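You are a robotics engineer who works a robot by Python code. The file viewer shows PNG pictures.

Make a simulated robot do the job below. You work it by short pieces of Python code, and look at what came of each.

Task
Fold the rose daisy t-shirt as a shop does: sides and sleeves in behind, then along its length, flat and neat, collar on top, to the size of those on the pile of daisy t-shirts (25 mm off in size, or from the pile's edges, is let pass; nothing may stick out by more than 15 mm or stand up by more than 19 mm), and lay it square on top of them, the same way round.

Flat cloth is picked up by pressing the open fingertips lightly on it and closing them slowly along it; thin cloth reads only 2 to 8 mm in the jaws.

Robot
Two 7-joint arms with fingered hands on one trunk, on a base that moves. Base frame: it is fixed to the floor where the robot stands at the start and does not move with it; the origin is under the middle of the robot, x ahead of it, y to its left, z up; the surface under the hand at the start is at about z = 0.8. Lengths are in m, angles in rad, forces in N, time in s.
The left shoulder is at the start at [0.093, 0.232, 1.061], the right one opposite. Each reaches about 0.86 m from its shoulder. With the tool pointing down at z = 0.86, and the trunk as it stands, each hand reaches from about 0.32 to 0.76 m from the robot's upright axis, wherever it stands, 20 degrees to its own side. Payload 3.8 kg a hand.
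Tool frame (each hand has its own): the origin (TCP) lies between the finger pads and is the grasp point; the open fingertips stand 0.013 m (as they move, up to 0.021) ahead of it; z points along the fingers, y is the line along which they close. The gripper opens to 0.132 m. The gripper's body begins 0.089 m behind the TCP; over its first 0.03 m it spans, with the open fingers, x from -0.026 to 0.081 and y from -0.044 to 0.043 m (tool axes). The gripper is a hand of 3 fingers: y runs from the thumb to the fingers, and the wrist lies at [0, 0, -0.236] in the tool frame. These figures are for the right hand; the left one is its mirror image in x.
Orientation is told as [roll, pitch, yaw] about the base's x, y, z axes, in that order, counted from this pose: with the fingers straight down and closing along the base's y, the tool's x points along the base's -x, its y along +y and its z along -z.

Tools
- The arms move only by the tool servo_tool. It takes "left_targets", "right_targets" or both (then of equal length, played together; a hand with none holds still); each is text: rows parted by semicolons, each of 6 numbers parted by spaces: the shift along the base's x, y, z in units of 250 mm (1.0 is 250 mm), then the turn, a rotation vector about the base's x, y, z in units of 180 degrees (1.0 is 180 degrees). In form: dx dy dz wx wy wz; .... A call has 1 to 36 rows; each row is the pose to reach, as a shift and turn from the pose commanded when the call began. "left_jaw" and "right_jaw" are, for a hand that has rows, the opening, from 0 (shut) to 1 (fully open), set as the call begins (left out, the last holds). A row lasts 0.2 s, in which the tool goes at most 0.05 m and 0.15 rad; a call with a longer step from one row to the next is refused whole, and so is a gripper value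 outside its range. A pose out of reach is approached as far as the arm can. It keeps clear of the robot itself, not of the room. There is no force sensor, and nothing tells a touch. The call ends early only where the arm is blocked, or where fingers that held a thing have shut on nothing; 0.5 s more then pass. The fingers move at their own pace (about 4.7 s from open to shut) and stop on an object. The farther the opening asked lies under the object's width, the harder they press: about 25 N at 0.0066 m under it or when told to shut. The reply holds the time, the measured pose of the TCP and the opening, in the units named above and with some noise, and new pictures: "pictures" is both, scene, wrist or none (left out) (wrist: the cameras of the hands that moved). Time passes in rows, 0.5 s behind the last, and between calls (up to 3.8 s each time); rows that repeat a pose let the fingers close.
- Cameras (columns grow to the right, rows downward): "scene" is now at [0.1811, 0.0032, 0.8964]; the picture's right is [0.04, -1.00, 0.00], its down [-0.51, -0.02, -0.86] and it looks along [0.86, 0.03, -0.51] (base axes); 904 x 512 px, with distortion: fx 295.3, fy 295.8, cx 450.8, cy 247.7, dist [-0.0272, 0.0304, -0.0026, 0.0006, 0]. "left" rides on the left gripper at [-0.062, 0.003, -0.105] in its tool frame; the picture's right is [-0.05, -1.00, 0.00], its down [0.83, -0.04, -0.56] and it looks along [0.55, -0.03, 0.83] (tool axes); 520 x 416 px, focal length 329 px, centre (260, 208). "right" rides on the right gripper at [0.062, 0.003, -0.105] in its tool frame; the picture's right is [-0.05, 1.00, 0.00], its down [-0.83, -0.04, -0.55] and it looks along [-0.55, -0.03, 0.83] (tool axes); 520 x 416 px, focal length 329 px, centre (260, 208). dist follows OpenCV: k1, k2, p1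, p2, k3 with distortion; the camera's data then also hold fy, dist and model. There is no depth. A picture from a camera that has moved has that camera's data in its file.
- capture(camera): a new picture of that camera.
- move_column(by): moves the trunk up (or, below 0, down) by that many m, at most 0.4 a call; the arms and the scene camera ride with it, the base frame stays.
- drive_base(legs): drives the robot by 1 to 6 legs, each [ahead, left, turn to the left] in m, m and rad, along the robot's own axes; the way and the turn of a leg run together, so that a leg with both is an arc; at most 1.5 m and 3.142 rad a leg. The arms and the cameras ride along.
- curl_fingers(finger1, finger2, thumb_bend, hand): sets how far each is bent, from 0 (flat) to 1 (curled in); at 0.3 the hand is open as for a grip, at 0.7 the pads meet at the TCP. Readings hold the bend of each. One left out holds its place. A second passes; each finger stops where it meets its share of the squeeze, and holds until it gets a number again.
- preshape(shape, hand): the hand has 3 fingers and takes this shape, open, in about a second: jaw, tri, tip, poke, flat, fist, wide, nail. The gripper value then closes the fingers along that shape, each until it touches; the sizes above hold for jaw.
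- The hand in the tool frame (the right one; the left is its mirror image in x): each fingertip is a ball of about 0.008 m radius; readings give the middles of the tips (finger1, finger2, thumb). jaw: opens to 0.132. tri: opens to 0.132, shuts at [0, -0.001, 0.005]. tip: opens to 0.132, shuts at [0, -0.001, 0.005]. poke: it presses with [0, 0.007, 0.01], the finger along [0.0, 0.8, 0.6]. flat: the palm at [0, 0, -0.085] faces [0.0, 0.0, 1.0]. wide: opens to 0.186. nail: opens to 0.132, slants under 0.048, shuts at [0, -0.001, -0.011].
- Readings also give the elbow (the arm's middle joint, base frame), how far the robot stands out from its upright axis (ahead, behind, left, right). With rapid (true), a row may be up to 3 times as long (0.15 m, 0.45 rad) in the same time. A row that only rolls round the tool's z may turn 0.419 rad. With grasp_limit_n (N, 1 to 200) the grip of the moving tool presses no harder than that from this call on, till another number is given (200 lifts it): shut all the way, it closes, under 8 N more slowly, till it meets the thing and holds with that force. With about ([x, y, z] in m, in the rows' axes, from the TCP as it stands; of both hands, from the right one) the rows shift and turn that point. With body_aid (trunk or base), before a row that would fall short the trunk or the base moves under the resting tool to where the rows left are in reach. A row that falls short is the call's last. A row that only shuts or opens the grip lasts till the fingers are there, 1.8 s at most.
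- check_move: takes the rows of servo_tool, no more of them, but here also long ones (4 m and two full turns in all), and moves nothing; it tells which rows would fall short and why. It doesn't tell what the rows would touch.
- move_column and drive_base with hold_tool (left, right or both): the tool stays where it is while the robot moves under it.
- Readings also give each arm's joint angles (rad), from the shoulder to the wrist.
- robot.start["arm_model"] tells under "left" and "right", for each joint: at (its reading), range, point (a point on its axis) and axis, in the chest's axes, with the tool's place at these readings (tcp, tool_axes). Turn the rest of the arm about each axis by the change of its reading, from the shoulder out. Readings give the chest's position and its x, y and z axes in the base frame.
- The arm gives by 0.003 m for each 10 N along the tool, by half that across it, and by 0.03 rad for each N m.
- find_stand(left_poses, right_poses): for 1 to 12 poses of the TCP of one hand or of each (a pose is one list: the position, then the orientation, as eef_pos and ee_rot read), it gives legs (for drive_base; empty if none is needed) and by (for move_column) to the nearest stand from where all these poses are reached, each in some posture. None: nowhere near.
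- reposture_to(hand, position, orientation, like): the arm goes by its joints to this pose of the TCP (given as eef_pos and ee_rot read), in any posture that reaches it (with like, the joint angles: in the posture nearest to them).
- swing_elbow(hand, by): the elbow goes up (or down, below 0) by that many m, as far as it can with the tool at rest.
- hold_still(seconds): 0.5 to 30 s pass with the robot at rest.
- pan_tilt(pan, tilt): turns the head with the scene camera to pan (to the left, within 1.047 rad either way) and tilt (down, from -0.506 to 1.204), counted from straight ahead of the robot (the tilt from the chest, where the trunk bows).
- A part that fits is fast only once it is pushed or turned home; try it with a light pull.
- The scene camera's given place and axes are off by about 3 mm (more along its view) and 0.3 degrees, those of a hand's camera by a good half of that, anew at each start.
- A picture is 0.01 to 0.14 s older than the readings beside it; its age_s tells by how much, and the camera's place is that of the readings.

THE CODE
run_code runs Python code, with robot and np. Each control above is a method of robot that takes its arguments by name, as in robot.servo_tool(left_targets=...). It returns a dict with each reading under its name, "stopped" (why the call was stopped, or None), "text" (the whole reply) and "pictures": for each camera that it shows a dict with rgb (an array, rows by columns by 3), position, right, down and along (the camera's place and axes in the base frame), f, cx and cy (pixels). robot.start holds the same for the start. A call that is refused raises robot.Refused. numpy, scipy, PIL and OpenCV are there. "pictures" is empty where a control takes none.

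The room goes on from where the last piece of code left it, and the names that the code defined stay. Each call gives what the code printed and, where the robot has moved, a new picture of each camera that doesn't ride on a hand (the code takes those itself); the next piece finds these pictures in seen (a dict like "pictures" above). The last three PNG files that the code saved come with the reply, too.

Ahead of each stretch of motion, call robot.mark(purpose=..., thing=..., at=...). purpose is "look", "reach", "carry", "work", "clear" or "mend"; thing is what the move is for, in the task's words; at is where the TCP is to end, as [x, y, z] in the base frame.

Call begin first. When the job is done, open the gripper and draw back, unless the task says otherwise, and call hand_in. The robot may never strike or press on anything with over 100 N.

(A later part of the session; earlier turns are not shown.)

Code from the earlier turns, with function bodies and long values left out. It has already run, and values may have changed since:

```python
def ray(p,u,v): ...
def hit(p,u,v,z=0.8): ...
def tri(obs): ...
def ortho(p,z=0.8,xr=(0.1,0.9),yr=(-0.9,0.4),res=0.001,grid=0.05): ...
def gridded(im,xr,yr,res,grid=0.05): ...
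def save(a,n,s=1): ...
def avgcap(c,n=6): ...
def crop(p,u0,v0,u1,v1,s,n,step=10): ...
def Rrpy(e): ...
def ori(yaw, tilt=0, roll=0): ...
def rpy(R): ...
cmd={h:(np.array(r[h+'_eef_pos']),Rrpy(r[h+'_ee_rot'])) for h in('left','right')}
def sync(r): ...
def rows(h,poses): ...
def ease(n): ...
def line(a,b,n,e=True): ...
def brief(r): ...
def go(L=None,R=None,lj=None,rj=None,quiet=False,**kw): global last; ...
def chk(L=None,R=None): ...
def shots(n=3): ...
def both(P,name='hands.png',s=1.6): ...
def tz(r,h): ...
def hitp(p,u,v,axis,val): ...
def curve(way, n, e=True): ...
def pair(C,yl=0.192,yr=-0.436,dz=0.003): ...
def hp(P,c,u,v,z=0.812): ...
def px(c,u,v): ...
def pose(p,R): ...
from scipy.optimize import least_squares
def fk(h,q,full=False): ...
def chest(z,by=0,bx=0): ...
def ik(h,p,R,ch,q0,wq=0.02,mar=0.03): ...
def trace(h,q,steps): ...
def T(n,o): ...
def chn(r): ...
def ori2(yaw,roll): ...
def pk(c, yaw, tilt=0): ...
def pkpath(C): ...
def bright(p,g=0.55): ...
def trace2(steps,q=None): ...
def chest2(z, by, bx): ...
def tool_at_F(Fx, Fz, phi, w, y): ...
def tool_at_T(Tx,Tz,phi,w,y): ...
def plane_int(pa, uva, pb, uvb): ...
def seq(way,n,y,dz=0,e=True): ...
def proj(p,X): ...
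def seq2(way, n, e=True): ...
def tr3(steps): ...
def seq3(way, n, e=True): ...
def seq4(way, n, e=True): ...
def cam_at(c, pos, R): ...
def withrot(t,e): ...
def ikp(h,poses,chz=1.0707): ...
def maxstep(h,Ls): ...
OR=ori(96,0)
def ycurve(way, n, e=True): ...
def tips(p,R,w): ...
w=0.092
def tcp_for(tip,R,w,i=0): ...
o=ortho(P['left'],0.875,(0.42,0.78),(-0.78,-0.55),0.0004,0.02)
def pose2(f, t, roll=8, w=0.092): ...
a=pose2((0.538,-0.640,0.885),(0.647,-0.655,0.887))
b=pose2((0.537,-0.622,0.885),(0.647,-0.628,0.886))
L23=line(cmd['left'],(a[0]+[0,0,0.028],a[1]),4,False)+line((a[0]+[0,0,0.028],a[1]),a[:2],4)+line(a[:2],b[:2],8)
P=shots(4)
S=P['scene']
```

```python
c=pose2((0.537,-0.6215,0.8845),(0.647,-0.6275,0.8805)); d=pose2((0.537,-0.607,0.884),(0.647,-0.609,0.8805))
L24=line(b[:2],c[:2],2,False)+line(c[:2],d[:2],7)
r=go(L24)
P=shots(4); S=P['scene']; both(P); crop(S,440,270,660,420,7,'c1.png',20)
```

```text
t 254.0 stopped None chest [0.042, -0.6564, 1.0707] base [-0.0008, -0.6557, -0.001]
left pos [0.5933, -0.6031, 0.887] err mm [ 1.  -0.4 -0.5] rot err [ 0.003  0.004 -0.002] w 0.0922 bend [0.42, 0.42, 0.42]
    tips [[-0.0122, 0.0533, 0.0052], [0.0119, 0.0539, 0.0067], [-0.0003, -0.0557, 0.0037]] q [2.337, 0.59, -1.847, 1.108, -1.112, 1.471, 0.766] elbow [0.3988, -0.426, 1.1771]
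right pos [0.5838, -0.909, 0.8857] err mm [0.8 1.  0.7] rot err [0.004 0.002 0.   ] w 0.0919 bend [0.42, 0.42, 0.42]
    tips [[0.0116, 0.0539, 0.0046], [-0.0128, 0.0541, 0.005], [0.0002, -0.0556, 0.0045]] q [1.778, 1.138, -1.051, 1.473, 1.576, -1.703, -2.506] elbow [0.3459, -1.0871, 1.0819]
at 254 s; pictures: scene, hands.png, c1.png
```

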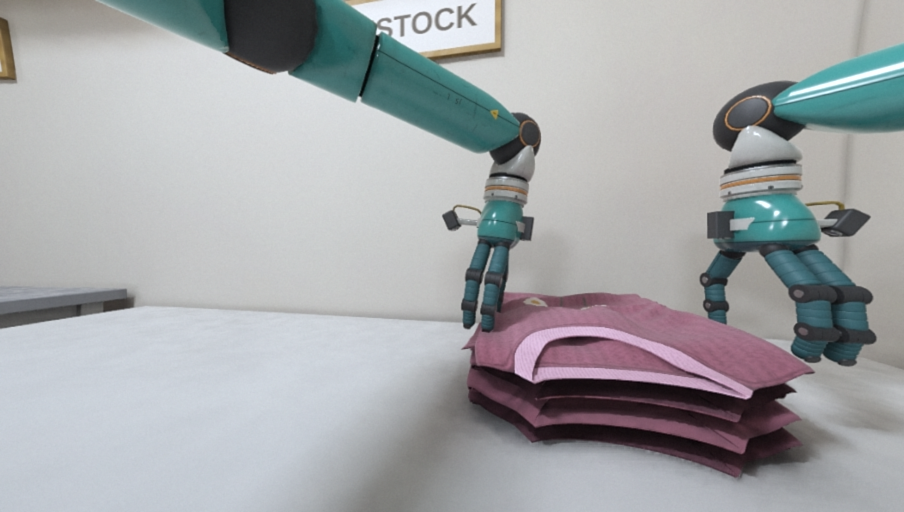

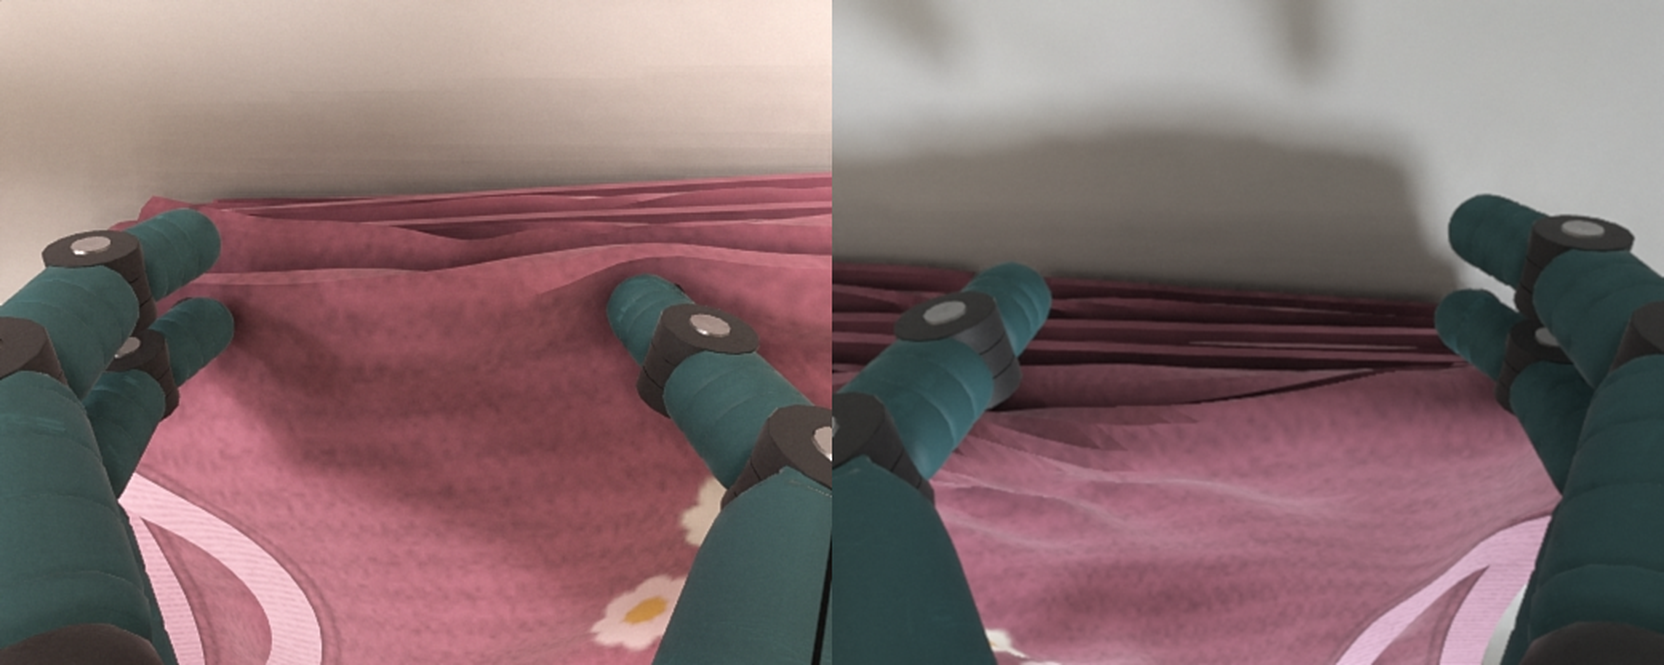

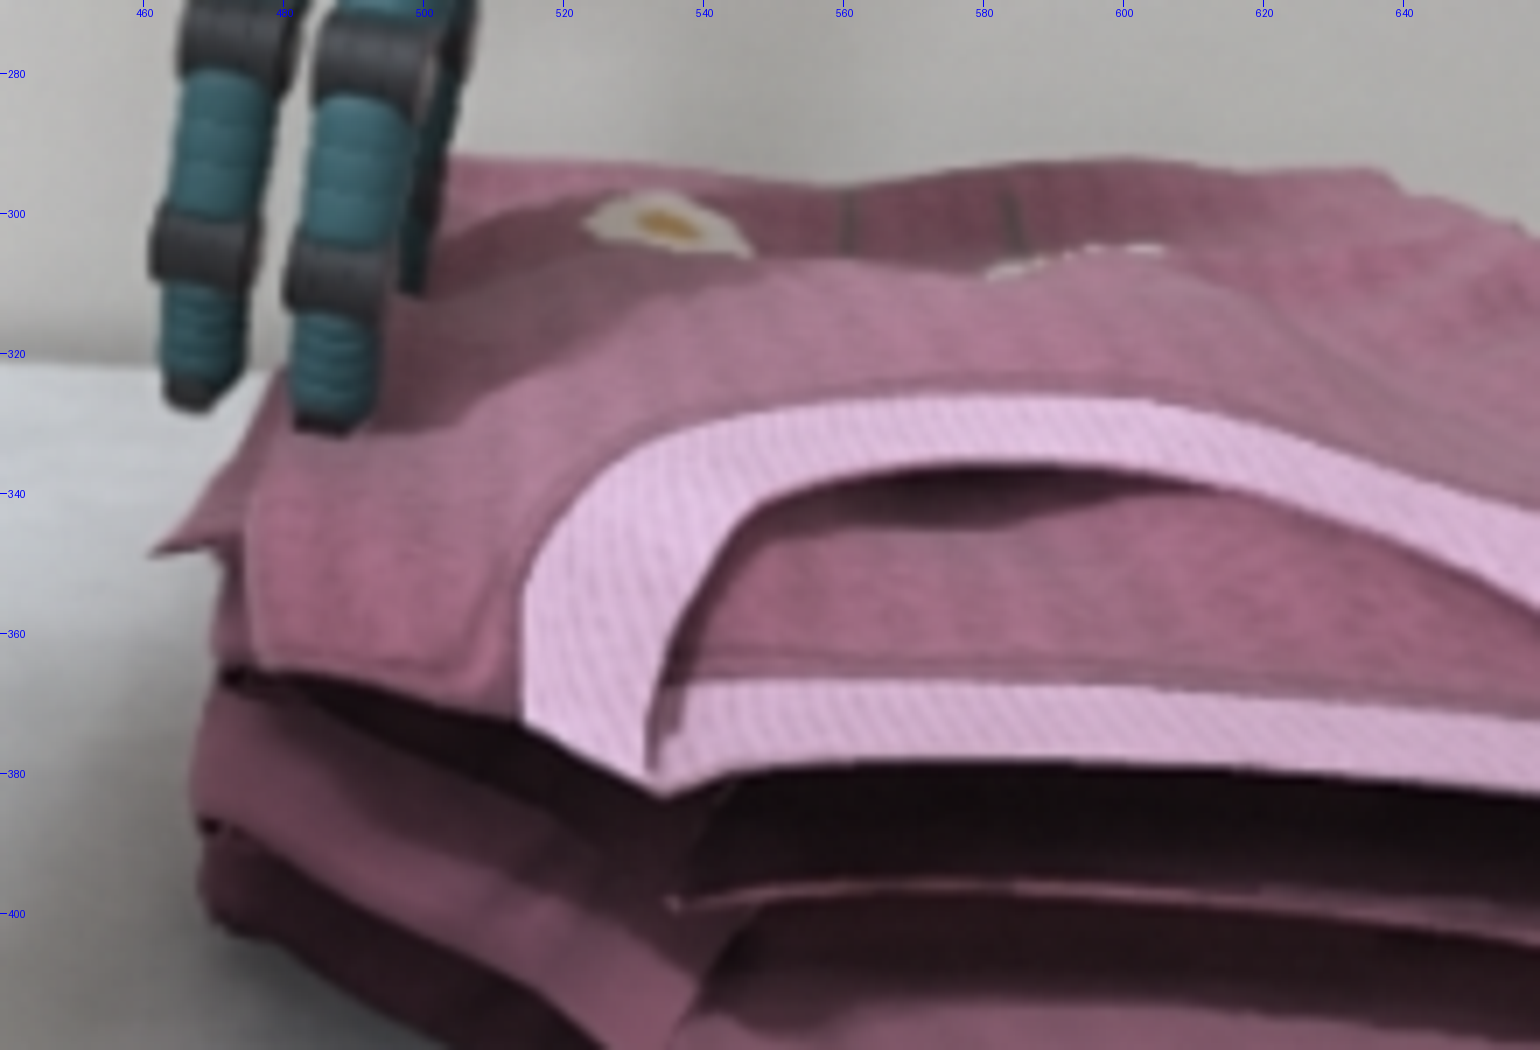

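```python
for u,v in [(153,197),(260,217),(400,228),(470,239),(600,226),(740,226),(830,215)]: print('B edge',[hp(P,'left',u,v,z).round(3)[:2] for z in(0.86,0.868)])
for u,v in [(200,274),(330,269),(430,271),(540,254),(640,243),(740,250),(830,254)]: print('A edge',[hp(P,'left',u,v,z).round(3)[:2] for z in(0.87,0.878,0.885)])
print('sh L',hit(S,477,365,0.86).round(3),hit(S,474.5,345,0.87).round(3),'hem',hit(S,460.7,349,0.858).round(3))
for u,v in [(1480,365),(1400,370),(1300,388),(1150,406),(1000,412)]: print('A right',[hp(P,'right',u,v,z).round(3)[:2] for z in(0.868,0.875)])
for u,v in [(1400,358),(1100,353),(860,340)]: print('pile right',[hp(P,'right',u,v,z).round(3)[:2] for z in(0.851,)])
for u,v in [(1330,371),(1100,365),(1030,366)]: print('B right',[hp(P,'right',u,v,z).round(3)[:2] for z in(0.861,)])
crop(S,400,230,900,480,3,'c1.png',20)
```

```text
B edge [array([ 0.522, -0.58 ]), array([ 0.527, -0.578])]
B edge [array([ 0.55 , -0.587]), array([ 0.553, -0.585])]
B edge [array([ 0.588, -0.592]), array([ 0.588, -0.59 ])]
B edge [array([ 0.606, -0.596]), array([ 0.606, -0.594])]
B edge [array([ 0.64 , -0.595]), array([ 0.638, -0.593])]
B edge [array([ 0.676, -0.597]), array([ 0.672, -0.595])]
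B edge [array([ 0.697, -0.596]), array([ 0.692, -0.593])]
A edge [array([ 0.535, -0.599]), array([ 0.539, -0.596]), array([ 0.543, -0.594])]
A edge [array([ 0.57 , -0.599]), array([ 0.572, -0.597]), array([ 0.573, -0.594])]
A edge [array([ 0.596, -0.601]), array([ 0.596, -0.599]), array([ 0.596, -0.596])]
A edge [array([ 0.623, -0.598]), array([ 0.622, -0.596]), array([ 0.621, -0.594])]
A edge [array([ 0.648, -0.597]), array([ 0.645, -0.595]), array([ 0.642, -0.592])]
A edge [array([ 0.672, -0.6  ]), array([ 0.667, -0.598]), array([ 0.664, -0.595])]
A edge [array([ 0.693, -0.602]), array([ 0.687, -0.6  ]), array([ 0.682, -0.597])]
sh L [ 0.465 -0.608  0.86 ] [ 0.493 -0.602  0.87 ] hem [ 0.512 -0.584  0.858]
A right [array([ 0.514, -0.882]), array([ 0.518, -0.887])]
A right [array([ 0.537, -0.878]), array([ 0.54 , -0.884])]
A right [array([ 0.565, -0.87 ]), array([ 0.566, -0.876])]
A right [array([ 0.61 , -0.861]), array([ 0.609, -0.867])]
A right [array([ 0.657, -0.856]), array([ 0.653, -0.862])]
pile right [array([ 0.531, -0.87 ])]
pile right [array([ 0.629, -0.867])]
pile right [array([ 0.705, -0.868])]
B right [array([ 0.555, -0.872])]
B right [array([ 0.626, -0.87 ])]
B right [array([ 0.648, -0.869])]
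at 254 s; pictures: c1.png
```

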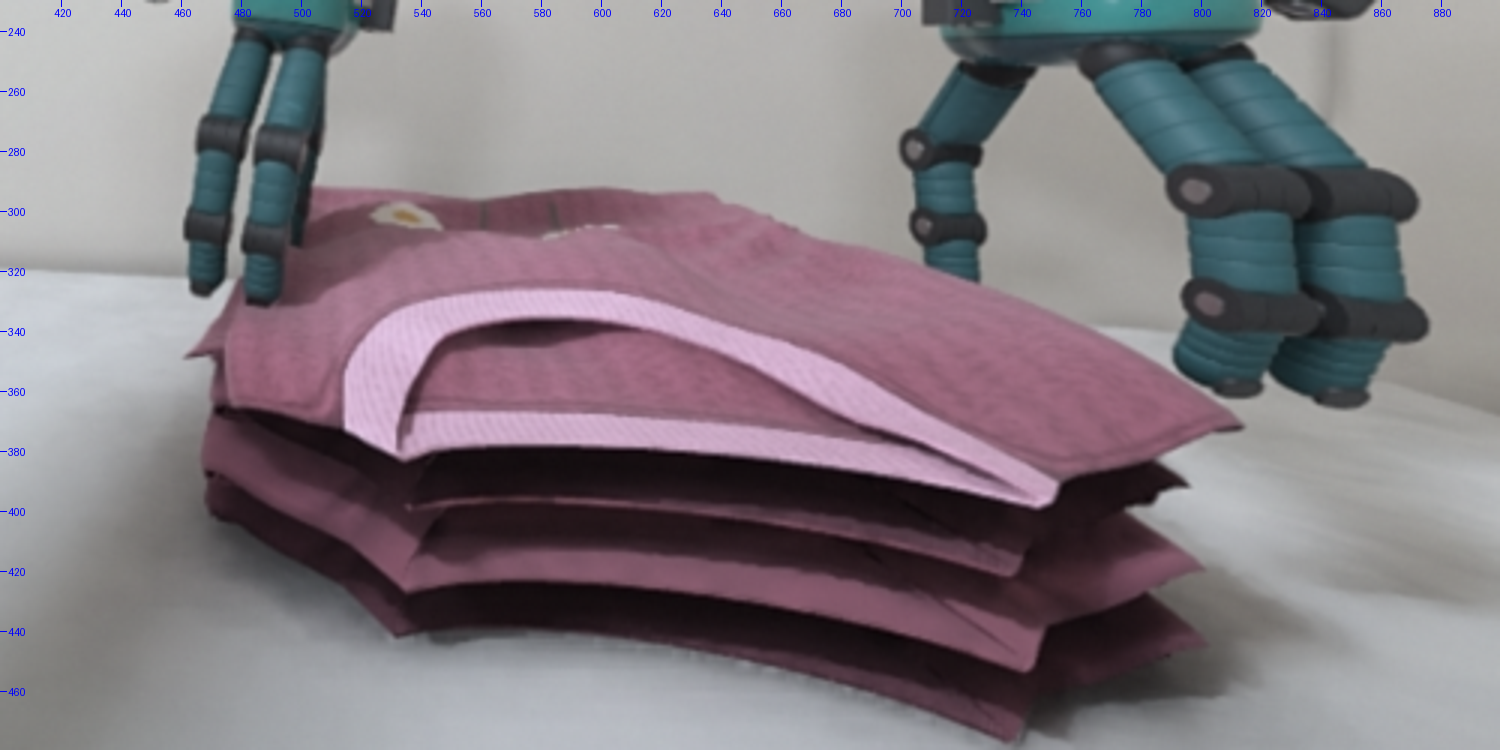

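```python
OL7=ori(84,16,8)
pA=tcp_for((0.489,-0.624,0.8695),OL7,w); pB=tcp_for((0.4905,-0.607,0.8695),OL7,w); print([a.round(4) for a in tips(pA,OL7,w)])
up=(cmd['left'][0]+[-0.002,0,0.022],cmd['left'][1]); over=(pA+[0,0,0.03],OL7)
L25=line(cmd['left'],up,3,False)+line(up,over,5,False)+line(over,(pA,OL7),5)+line((pA,OL7),(pB,OL7),6)
print(maxstep('left',L25))
robot.mark(purpose="mend",thing="rose daisy t-shirt",at=list(pB))
r=go(L25)
P=shots(4); S=P['scene']; both(P); crop(S,400,230,900,480,3,'c1.png',20)
```

```text
[array([ 0.489 , -0.624 ,  0.8695]), array([ 0.4914, -0.6005,  0.8735]), array([ 0.5941, -0.6278,  0.9005])]
(np.float64(0.010794682839881987), np.float64(0.06370211255736374))
t 258.6 stopped None chest [0.042, -0.6565, 1.0704] base [-0.0008, -0.6557, -0.001]
left pos [0.5429, -0.6055, 0.891] err mm [ 0.9 -2.   0.9] rot err [-0.003  0.007  0.   ] w 0.0917 bend [0.42, 0.42, 0.42]
    tips [[-0.0122, 0.0533, 0.0052], [0.0121, 0.0554, 0.005], [-0.0003, -0.0557, 0.0037]] q [2.515, 0.754, -1.948, 1.733, -1.398, 1.178, 1.274] elbow [0.372, -0.384, 1.236]
right pos [0.5837, -0.909, 0.8857] err mm [0.7 1.  0.7] rot err [0.004 0.002 0.   ] w 0.0919 bend [0.42, 0.42, 0.42]
    tips [[0.0116, 0.0539, 0.0046], [-0.0128, 0.0541, 0.005], [0.0002, -0.0556, 0.0045]] q [1.78, 1.138, -1.051, 1.473, 1.576, -1.705, -2.506] elbow [0.3459, -1.0871, 1.0819]
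at 259 s; pictures: scene, hands.png, c1.png
```

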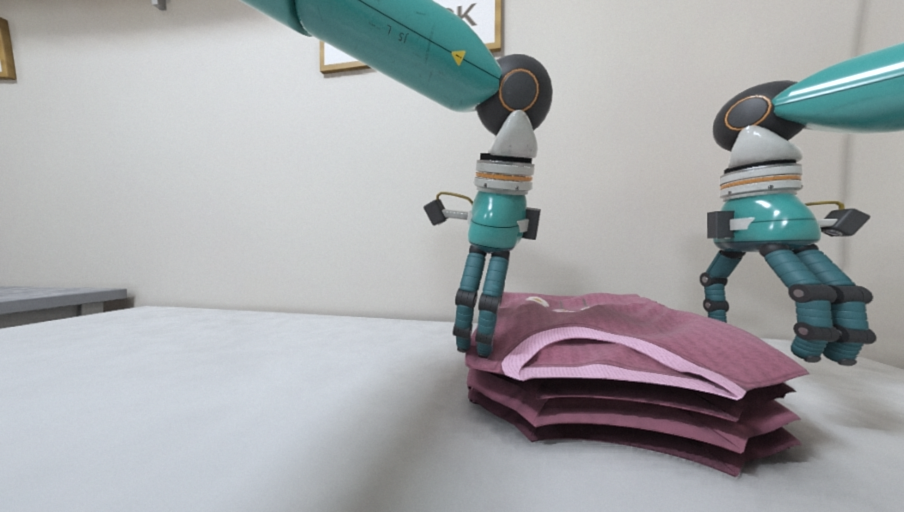

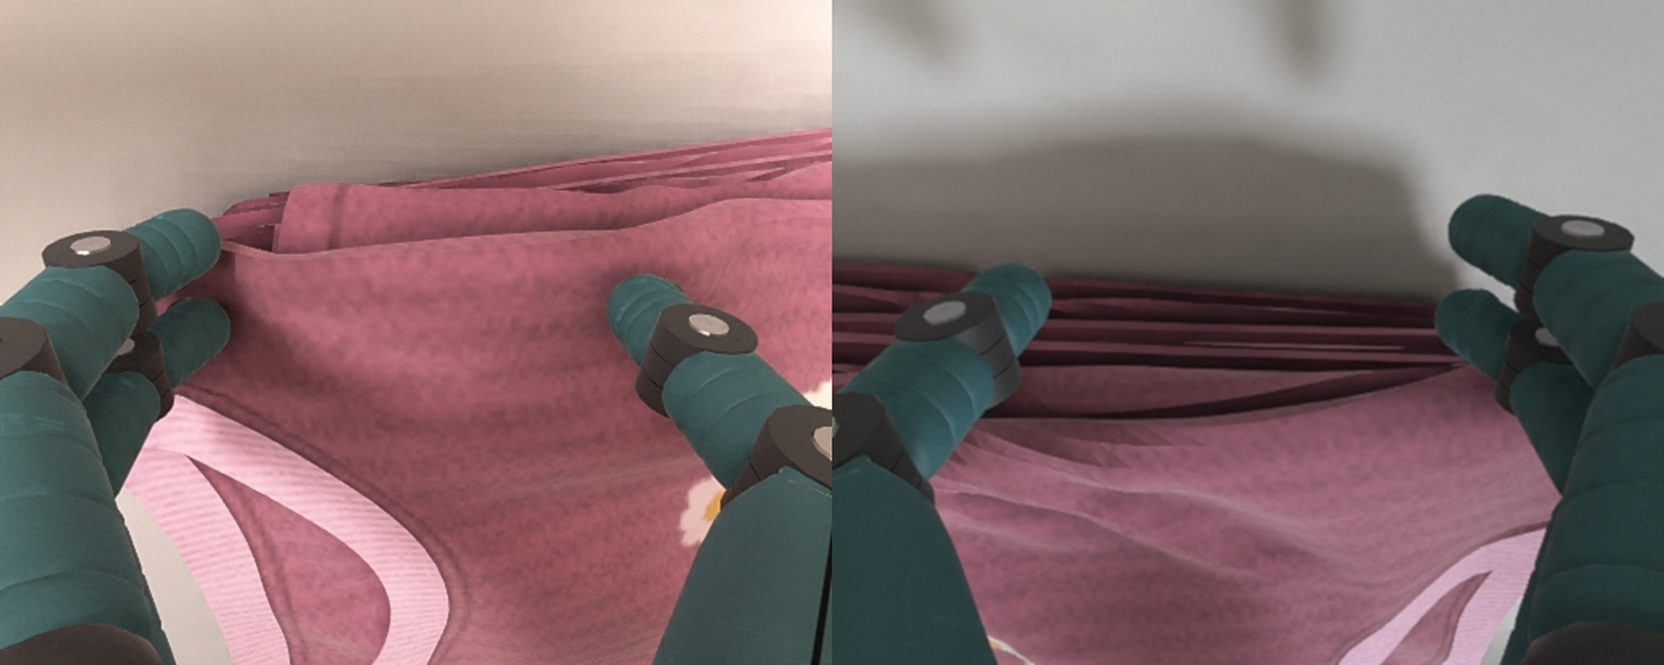

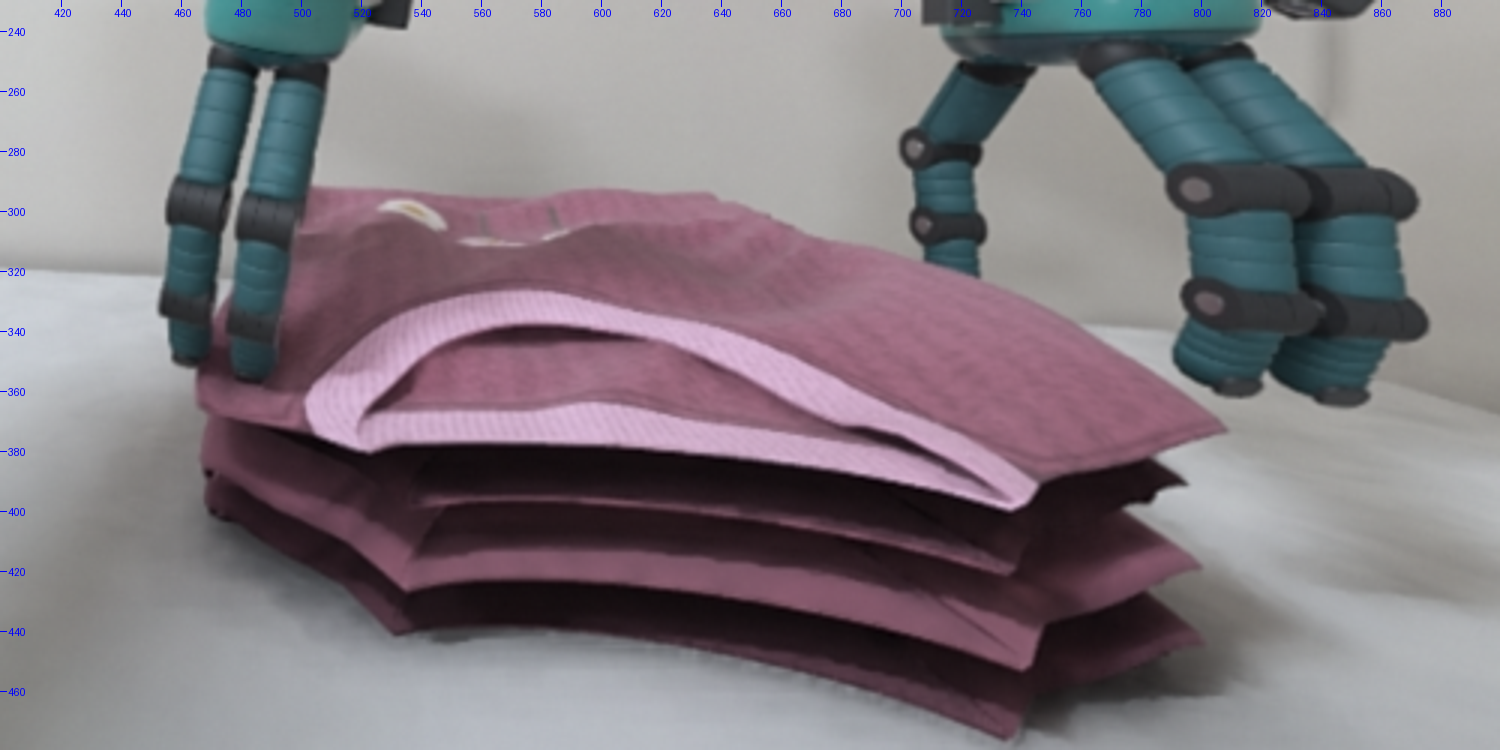

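```python
for u,v in [(293,185),(350,184),(480,190),(600,192),(700,186),(830,165)]: print('B edge',[hp(P,'left',u,v,z).round(3)[:2] for z in(0.86,0.868)])
for u,v in [(225,241),(275,254),(400,243),(520,233),(620,229),(730,199),(830,200)]: print('A edge',[hp(P,'left',u,v,z).round(3)[:2] for z in(0.868,0.878)])
print('sh L',hit(S,465,362,0.86).round(3),'sh R',hit(S,808.5,373,0.868).round(3),hit(S,808.5,373,0.872).round(3))
for u,v in [(1470,364),(1400,380),(1300,407),(1200,420),(1000,420)]: print('A right',[hp(P,'right',u,v,z).round(3)[:2] for z in(0.868,0.875,0.882)])
for u,v in [(1330,373),(1100,366),(1030,367)]: print('B right',[hp(P,'right',u,v,z).round(3)[:2] for z in(0.861,)])
```

```text
B edge [array([ 0.52 , -0.581]), array([ 0.52 , -0.579])]
B edge [array([ 0.535, -0.582]), array([ 0.534, -0.581])]
B edge [array([ 0.57 , -0.589]), array([ 0.567, -0.587])]
B edge [array([ 0.608, -0.594]), array([ 0.603, -0.592])]
B edge [array([ 0.643, -0.597]), array([ 0.636, -0.595])]
B edge [array([ 0.693, -0.597]), array([ 0.683, -0.595])]
A edge [array([ 0.502, -0.59 ]), array([ 0.503, -0.588])]
A edge [array([ 0.513, -0.595]), array([ 0.513, -0.592])]
A edge [array([ 0.545, -0.598]), array([ 0.543, -0.595])]
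A edge [array([ 0.579, -0.6  ]), array([ 0.574, -0.597])]
A edge [array([ 0.61 , -0.604]), array([ 0.603, -0.6  ])]
A edge [array([ 0.648, -0.6  ]), array([ 0.638, -0.597])]
A edge [array([ 0.687, -0.606]), array([ 0.674, -0.603])]
sh L [ 0.469 -0.596  0.86 ] sh R [ 0.487 -0.88   0.868] [ 0.476 -0.87   0.872]
A right [array([ 0.517, -0.882]), array([ 0.521, -0.887]), array([ 0.525, -0.892])]
A right [array([ 0.536, -0.875]), array([ 0.539, -0.88 ]), array([ 0.542, -0.886])]
A right [array([ 0.564, -0.863]), array([ 0.565, -0.869]), array([ 0.567, -0.875])]
A right [array([ 0.595, -0.856]), array([ 0.594, -0.862]), array([ 0.594, -0.869])]
A right [array([ 0.657, -0.852]), array([ 0.653, -0.859]), array([ 0.649, -0.866])]
B right [array([ 0.555, -0.871])]
B right [array([ 0.626, -0.87 ])]
B right [array([ 0.648, -0.868])]
at 259 s; pictures: none, as the robot has not moved
```

```python
up=(cmd['left'][0]+[0,0,0.025],OL7)
L26=line(cmd['left'],up,3,False)+line(up,((0.63,-0.625,0.985),ori(90,10,14)),9)
upR=((0.58,-0.905,0.925),OR)
R26=line(cmd['right'],upR,4,False)+line(upR,((0.56,-0.84,0.975),ori(90,2,-14)),8)
print(maxstep('left',L26),maxstep('right',R26)); chk(L26,R26)
print(ikp('right',R26))
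```

```text
(np.float64(0.015853490905614928), np.float64(0.0231554767206898)) (np.float64(0.013024155256587998), np.float64(0.041094776263677635))
every row is in reach
left fingertips at the last pose, as now bent (base frame): [[0.578, -0.611, 0.974], [0.577, -0.634, 0.968], [0.686, -0.627, 0.99]]
right fingertips at the last pose, as now bent (base frame): [[0.507, -0.853, 0.972], [0.507, -0.829, 0.966], [0.616, -0.84, 0.973]]
(array([ 2.02,  0.94, -1.14,  1.48,  1.54, -1.98, -2.18]), np.float64(0.0), np.float64(0.0), array([ 0.376, -1.015,  1.135]))
at 259 s; pictures: scene
```

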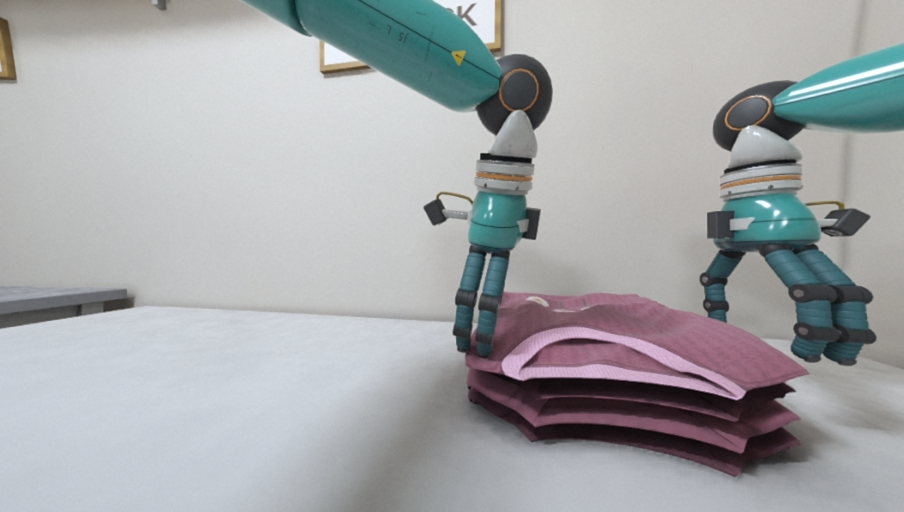

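```python
L26=line(cmd['left'],up,3,False)+line(up,((0.64,-0.618,0.985),ori(90,8,8)),9)
R26=line(cmd['right'],upR,4,False)+line(upR,((0.57,-0.842,0.985),ori(90,4,-8)),8)
robot.mark(purpose="reach",thing="rose daisy t-shirt",at=[0.78,-0.61,0.9])
r=go(L26,R26)
P=shots(5); S=P['scene']; both(P); crop(S,400,230,900,480,3,'c1.png',20)
oL=ortho(P['left'],0.872,(0.42,0.84),(-0.91,-0.55),0.0005,0.02); oR=ortho(P['right'],0.872,(0.42,0.84),(-0.91,-0.55),0.0005,0.02)
save(np.hstack([oL,oR]),'c2.png',1.2)
```

```text
t 262.2 stopped None chest [0.0421, -0.6562, 1.0694] base [-0.0008, -0.6557, -0.001]
left pos [0.6413, -0.6182, 0.984] err mm [ 1.3 -0.2 -1. ] rot err [0.001 0.002 0.   ] w 0.0917 bend [0.42, 0.42, 0.42]
    tips [[-0.0122, 0.0533, 0.0052], [0.0119, 0.054, 0.0051], [-0.0003, -0.0557, 0.0037]] q [2.478, 0.527, -1.855, 0.908, -1.129, 1.522, 0.794] elbow [0.3829, -0.4549, 1.2141]
right pos [0.5711, -0.8412, 0.9854] err mm [1.1 0.8 0.4] rot err [-0.003 -0.     0.002] w 0.0919 bend [0.42, 0.42, 0.42]
    tips [[0.0116, 0.0539, 0.0046], [-0.0128, 0.0541, 0.005], [0.0002, -0.0556, 0.0045]] q [2.164, 1.038, -1.286, 1.503, 1.672, -1.81, -2.204] elbow [0.366, -1.0331, 1.164]
at 262 s; pictures: scene, hands.png, c1.png, c2.png
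```

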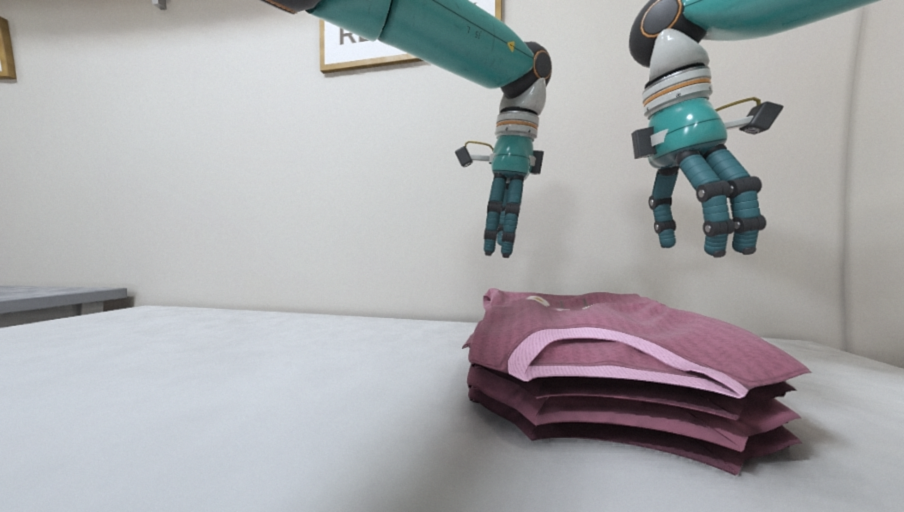

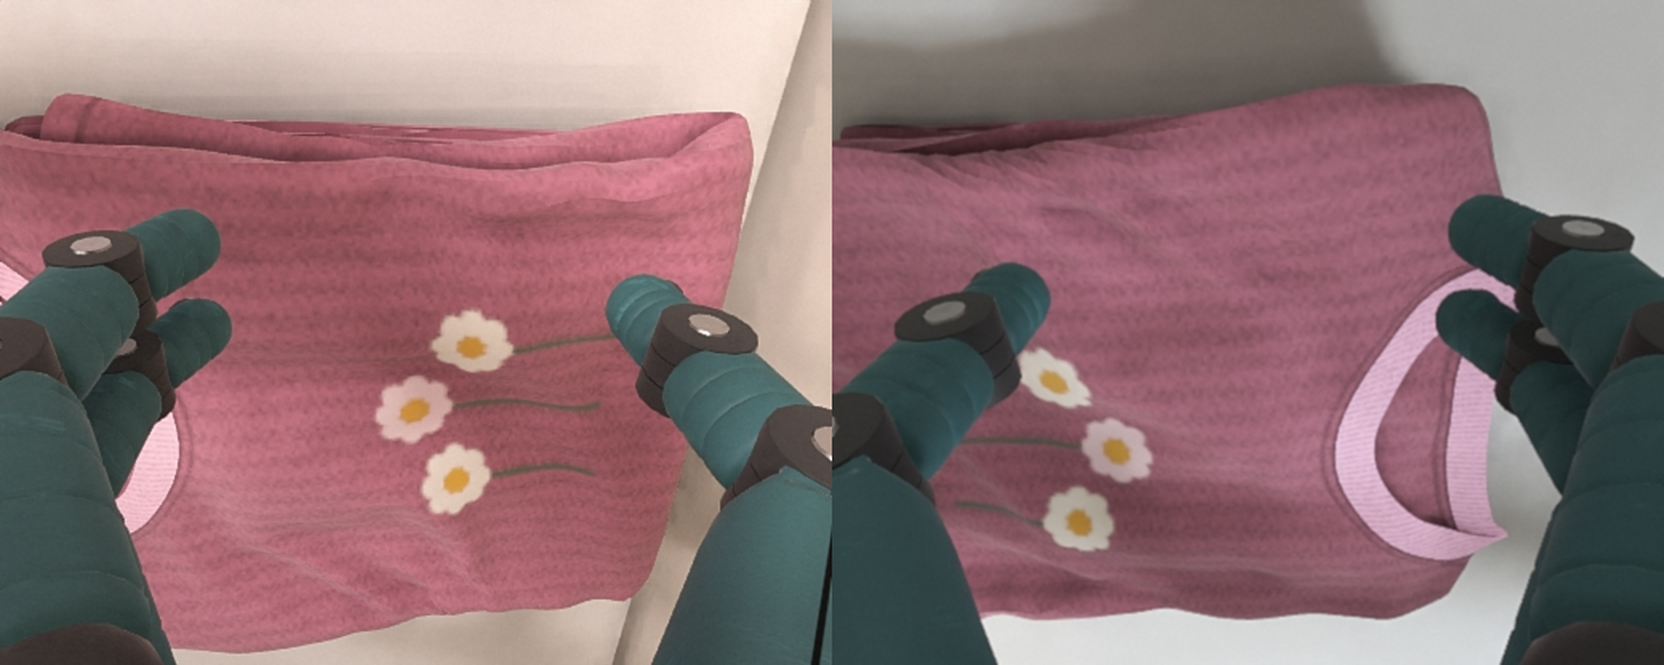

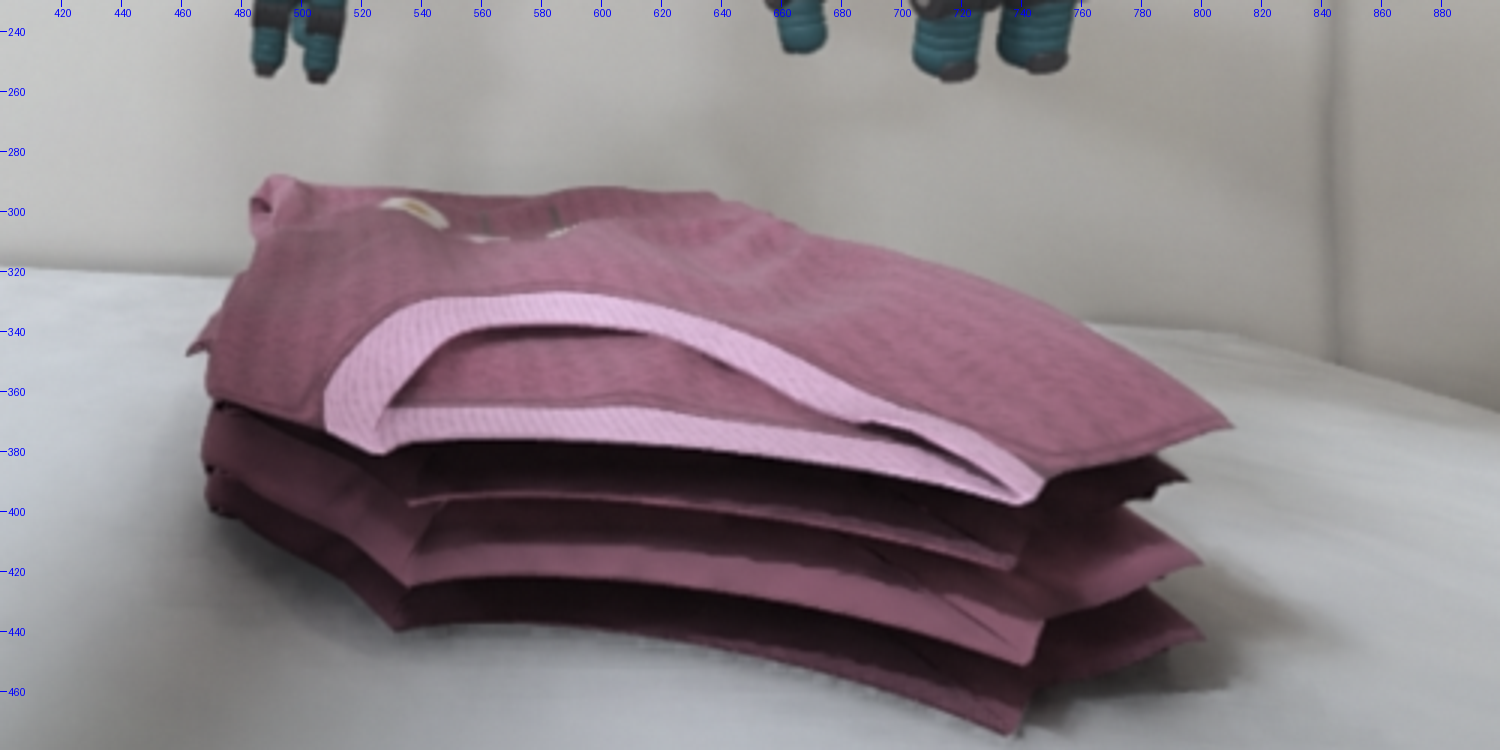

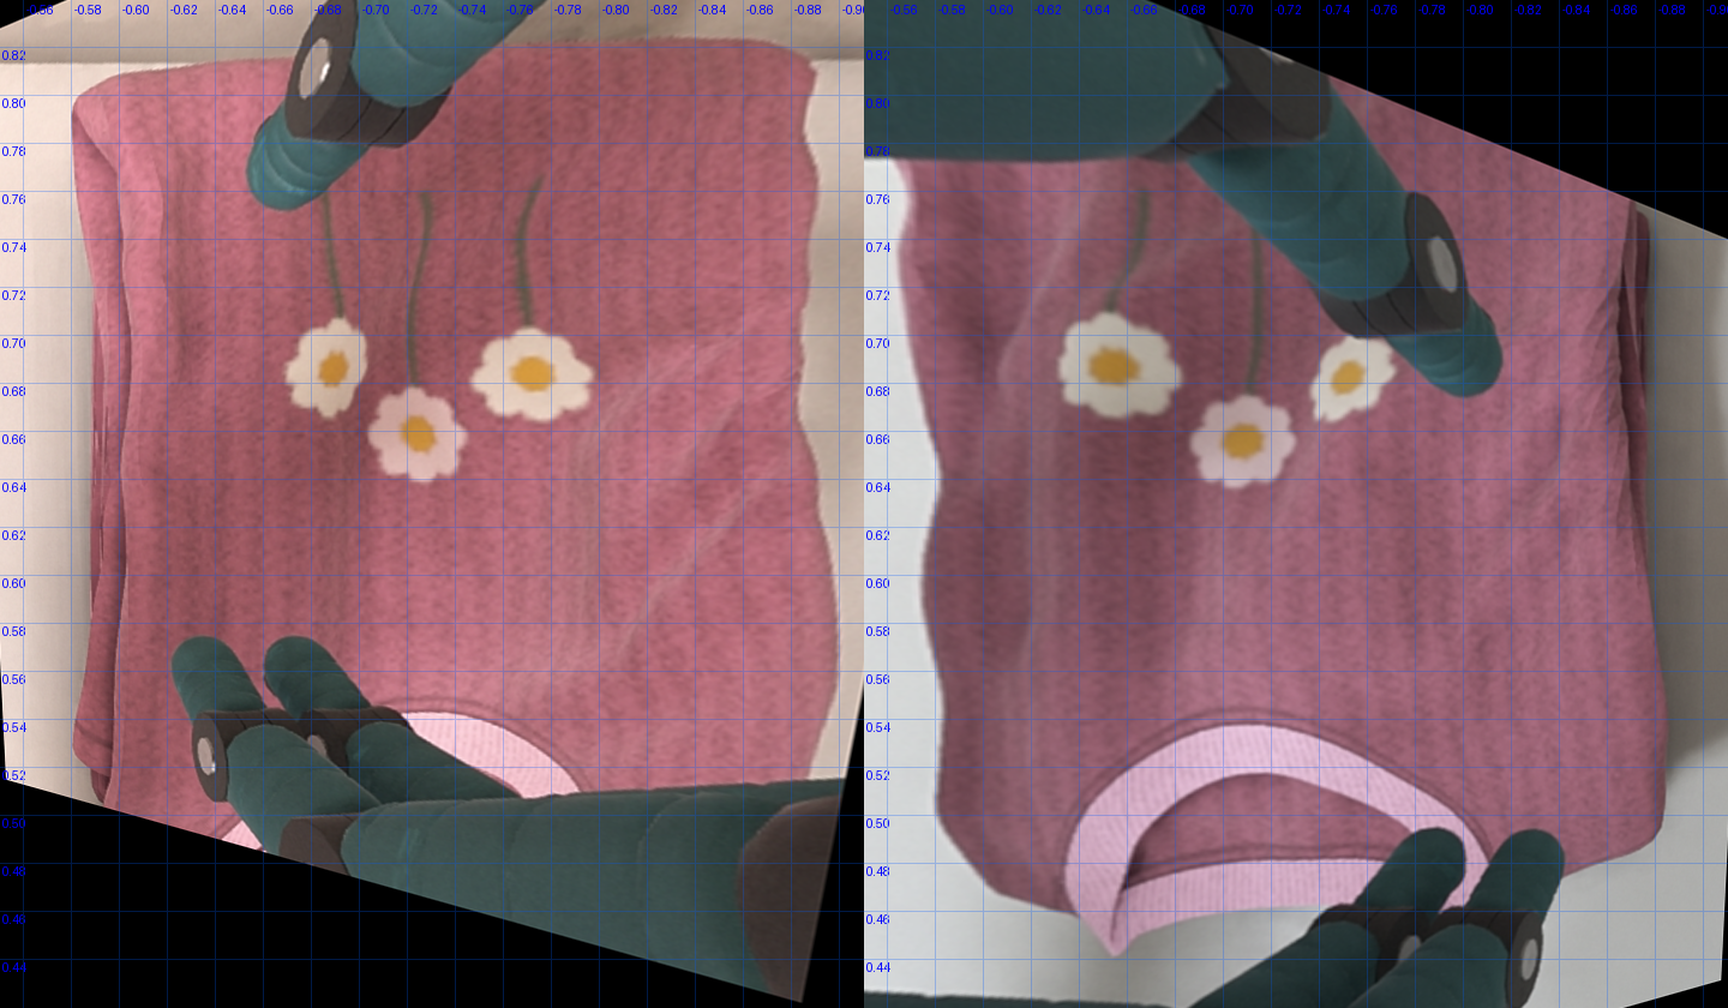

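```python
for nm,a,b in [('daisy L',(471,347),(1079,523)),('daisy M',(414,410),(1116,451)),('daisy R',(456,480),(1052,381))]:
    T(nm,[(P['left'],*px('left',*a)),(P['right'],*px('right',*b))])
T('daisy L s',[(P['left'],*px('left',471,347)),(S,538,299.3)])
T('daisy L s',[(P['right'],*px('right',1079,523)),(S,538,299.3)])
for nm,u,v in [('L corner',492,287.5),('daisy hump',535,295.5),('far',520,291),('far mid',565,294),('far R',600,291.5),('far R corner',636,293.5),('R hump',602,304),('R edge',700,315),('R edge',740,328),('collar',580,327)]:
    print(nm,[hitp(S,u,v,0,x).round(3)[1:] for x in(0.53,0.58,0.64,0.69,0.74,0.79)])
crop(S,460,275,680,345,8,'c1.png',10)
```

```text
daisy L [ 0.6775 -0.6762  0.8941] [0.0027, 0.0027]
daisy M [ 0.6549 -0.7157  0.8822] [0.0029, 0.0029]
daisy R [ 0.6788 -0.7594  0.8846] [0.0022, 0.0022]
daisy L s [ 0.6825 -0.6829  0.8866] [0.0016, 0.0016]
daisy L s [ 0.6729 -0.6808  0.8923] [0.0042, 0.0042]
L corner [array([-0.618,  0.925]), array([-0.616,  0.918]), array([-0.612,  0.91 ]), array([-0.609,  0.904]), array([-0.606,  0.897]), array([-0.603,  0.891])]
daisy hump [array([-0.667,  0.917]), array([-0.671,  0.909]), array([-0.676,  0.9  ]), array([-0.68 ,  0.892]), array([-0.684,  0.884]), array([-0.688,  0.877])]
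far [array([-0.65 ,  0.922]), array([-0.652,  0.915]), array([-0.654,  0.906]), array([-0.656,  0.899]), array([-0.658,  0.892]), array([-0.659,  0.885])]
far mid [array([-0.7 ,  0.92]), array([-0.708,  0.912]), array([-0.719,  0.903]), array([-0.728,  0.896]), array([-0.736,  0.889]), array([-0.745,  0.881])]
far R [array([-0.736,  0.923]), array([-0.75 ,  0.916]), array([-0.767,  0.908]), array([-0.781,  0.902]), array([-0.795,  0.895]), array([-0.809,  0.888])]
far R corner [array([-0.772,  0.922]), array([-0.791,  0.915]), array([-0.814,  0.907]), array([-0.833,  0.9  ]), array([-0.852,  0.893]), array([-0.871,  0.886])]
R hump [array([-0.738,  0.91 ]), array([-0.752,  0.901]), array([-0.77,  0.89]), array([-0.784,  0.882]), array([-0.798,  0.873]), array([-0.812,  0.864])]
R edge [array([-0.831,  0.902]), array([-0.859,  0.892]), array([-0.892,  0.88 ]), array([-0.919,  0.87 ]), array([-0.947,  0.86 ]), array([-0.975,  0.85 ])]
R edge [array([-0.864,  0.89 ]), array([-0.897,  0.879]), array([-0.936,  0.865]), array([-0.968,  0.853]), array([-1.   ,  0.842]), array([-1.033,  0.83 ])]
collar [array([-0.716,  0.883]), array([-0.727,  0.871]), array([-0.74 ,  0.856]), array([-0.751,  0.843]), array([-0.762,  0.831]), array([-0.773,  0.818])]
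at 262 s; pictures: c1.png
```

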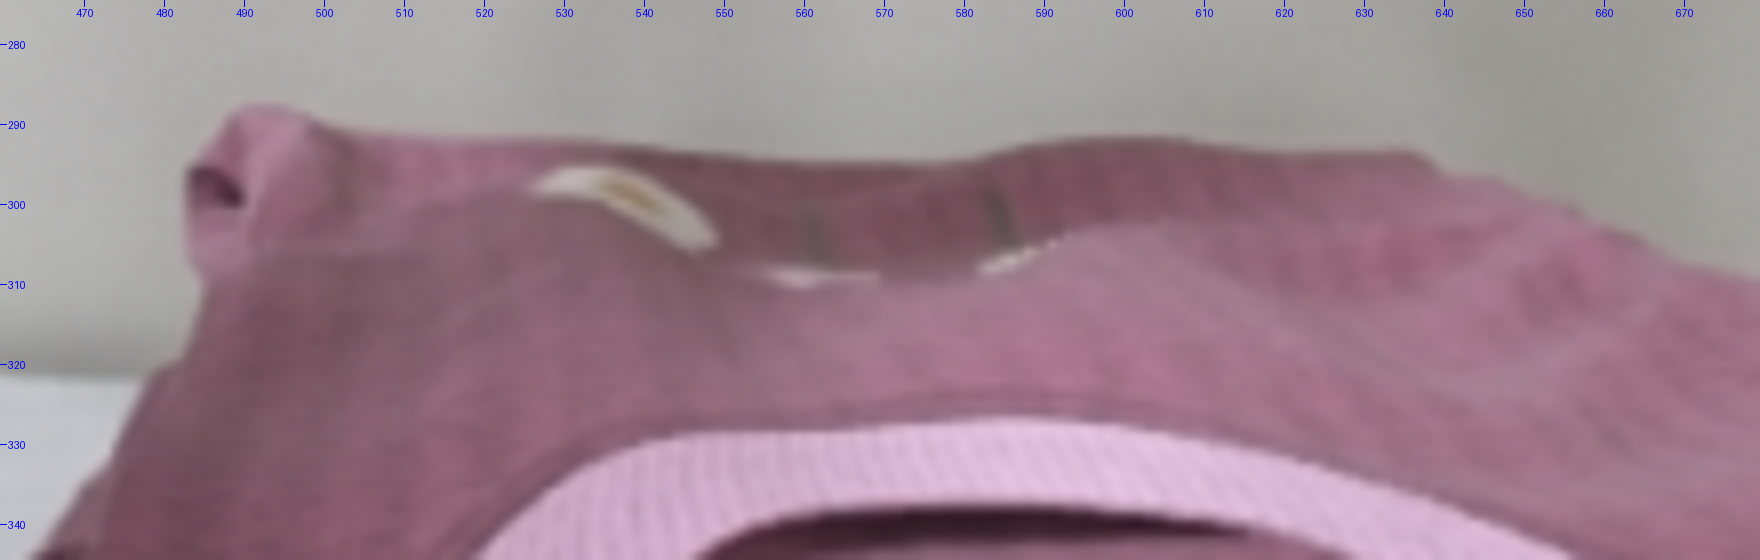

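```python
def Fpose(x,y,z,t,w=0.03,roll=0):
    R=ori(90,t,roll); return np.array([x,y,z])-R[:,1]*(w/2+0.008)-R[:,2]*0.005,R
a1=Fpose(0.768,-0.618,0.925,34); a2=Fpose(0.772,-0.616,0.889,34); a3=Fpose(0.775,-0.611,0.881,34); a4=Fpose(0.770,-0.613,0.918,33)
b1=Fpose(0.682,-0.672,0.922,24); b2=Fpose(0.680,-0.672,0.880,24); b3=Fpose(0.672,-0.668,0.925,22)
L27=line(cmd['left'],a1,11)+line(a1,a2,3,False)+line(a2,a3,3,False)+[a3]+line(a3,a4,3,False)+line(a4,b1,6)+line(b1,b2,4)+[b2]+line(b2,b3,4)
print(len(L27),maxstep('left',L27),a3[0]); chk(L27)
```

```text
36 (np.float64(0.021177167354974435), np.float64(0.05382306070371807)) [ 0.7912719  -0.611       0.89800662]
every row is in reach
left fingertips at the last pose, as now bent (base frame): [[0.644, -0.657, 0.913], [0.644, -0.681, 0.913], [0.745, -0.669, 0.955]]
at 262 s; pictures: scene
```

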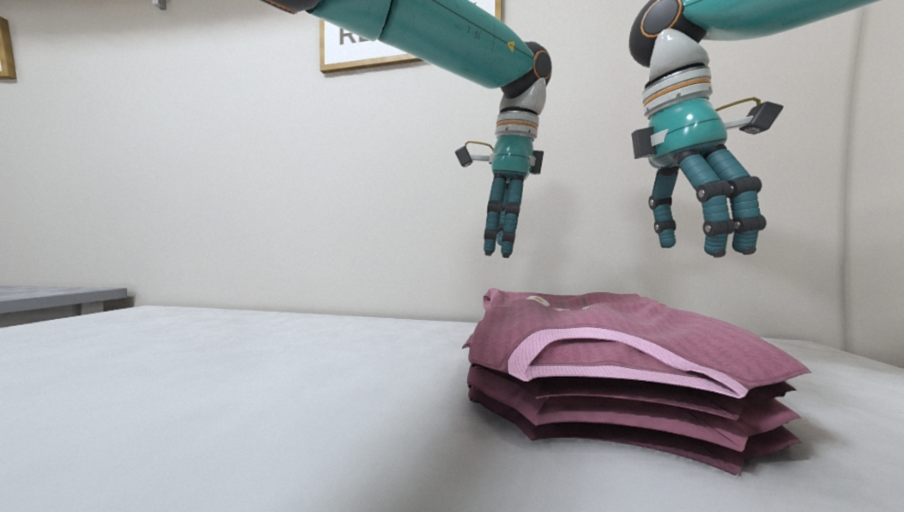

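```python
robot.mark(purpose="work",thing="rose daisy t-shirt",at=list(a3[0]))
r=go(L27,lj=0.23)
P=shots(5); S=P['scene']; both(P); crop(S,460,275,680,345,8,'c1.png',10)
```

```text
t 269.9 stopped None chest [0.0419, -0.6565, 1.0704] base [-0.0008, -0.6558, -0.002]
left pos [0.6923, -0.6691, 0.9381] err mm [ 0.8 -1.1 -0.2] rot err [-0.002 -0.002  0.   ] w 0.0317 bend [0.61, 0.61, 0.6]
    tips [[-0.0117, 0.0234, 0.0054], [0.0116, 0.0225, 0.0044], [-0.0002, -0.0234, 0.0038]] q [2.407, 0.497, -1.868, 0.981, -1.283, 1.159, 0.953] elbow [0.392, -0.4601, 1.191]
right pos [0.5711, -0.8412, 0.9854] err mm [1.1 0.8 0.4] rot err [-0.001 -0.     0.002] w 0.0919 bend [0.42, 0.42, 0.42]
    tips [[0.0116, 0.0539, 0.0046], [-0.0128, 0.0541, 0.005], [0.0002, -0.0556, 0.0045]] q [2.161, 1.038, -1.286, 1.504, 1.672, -1.808, -2.204] elbow [0.3659, -1.034, 1.1639]
at 270 s; pictures: scene, hands.png, c1.png
```

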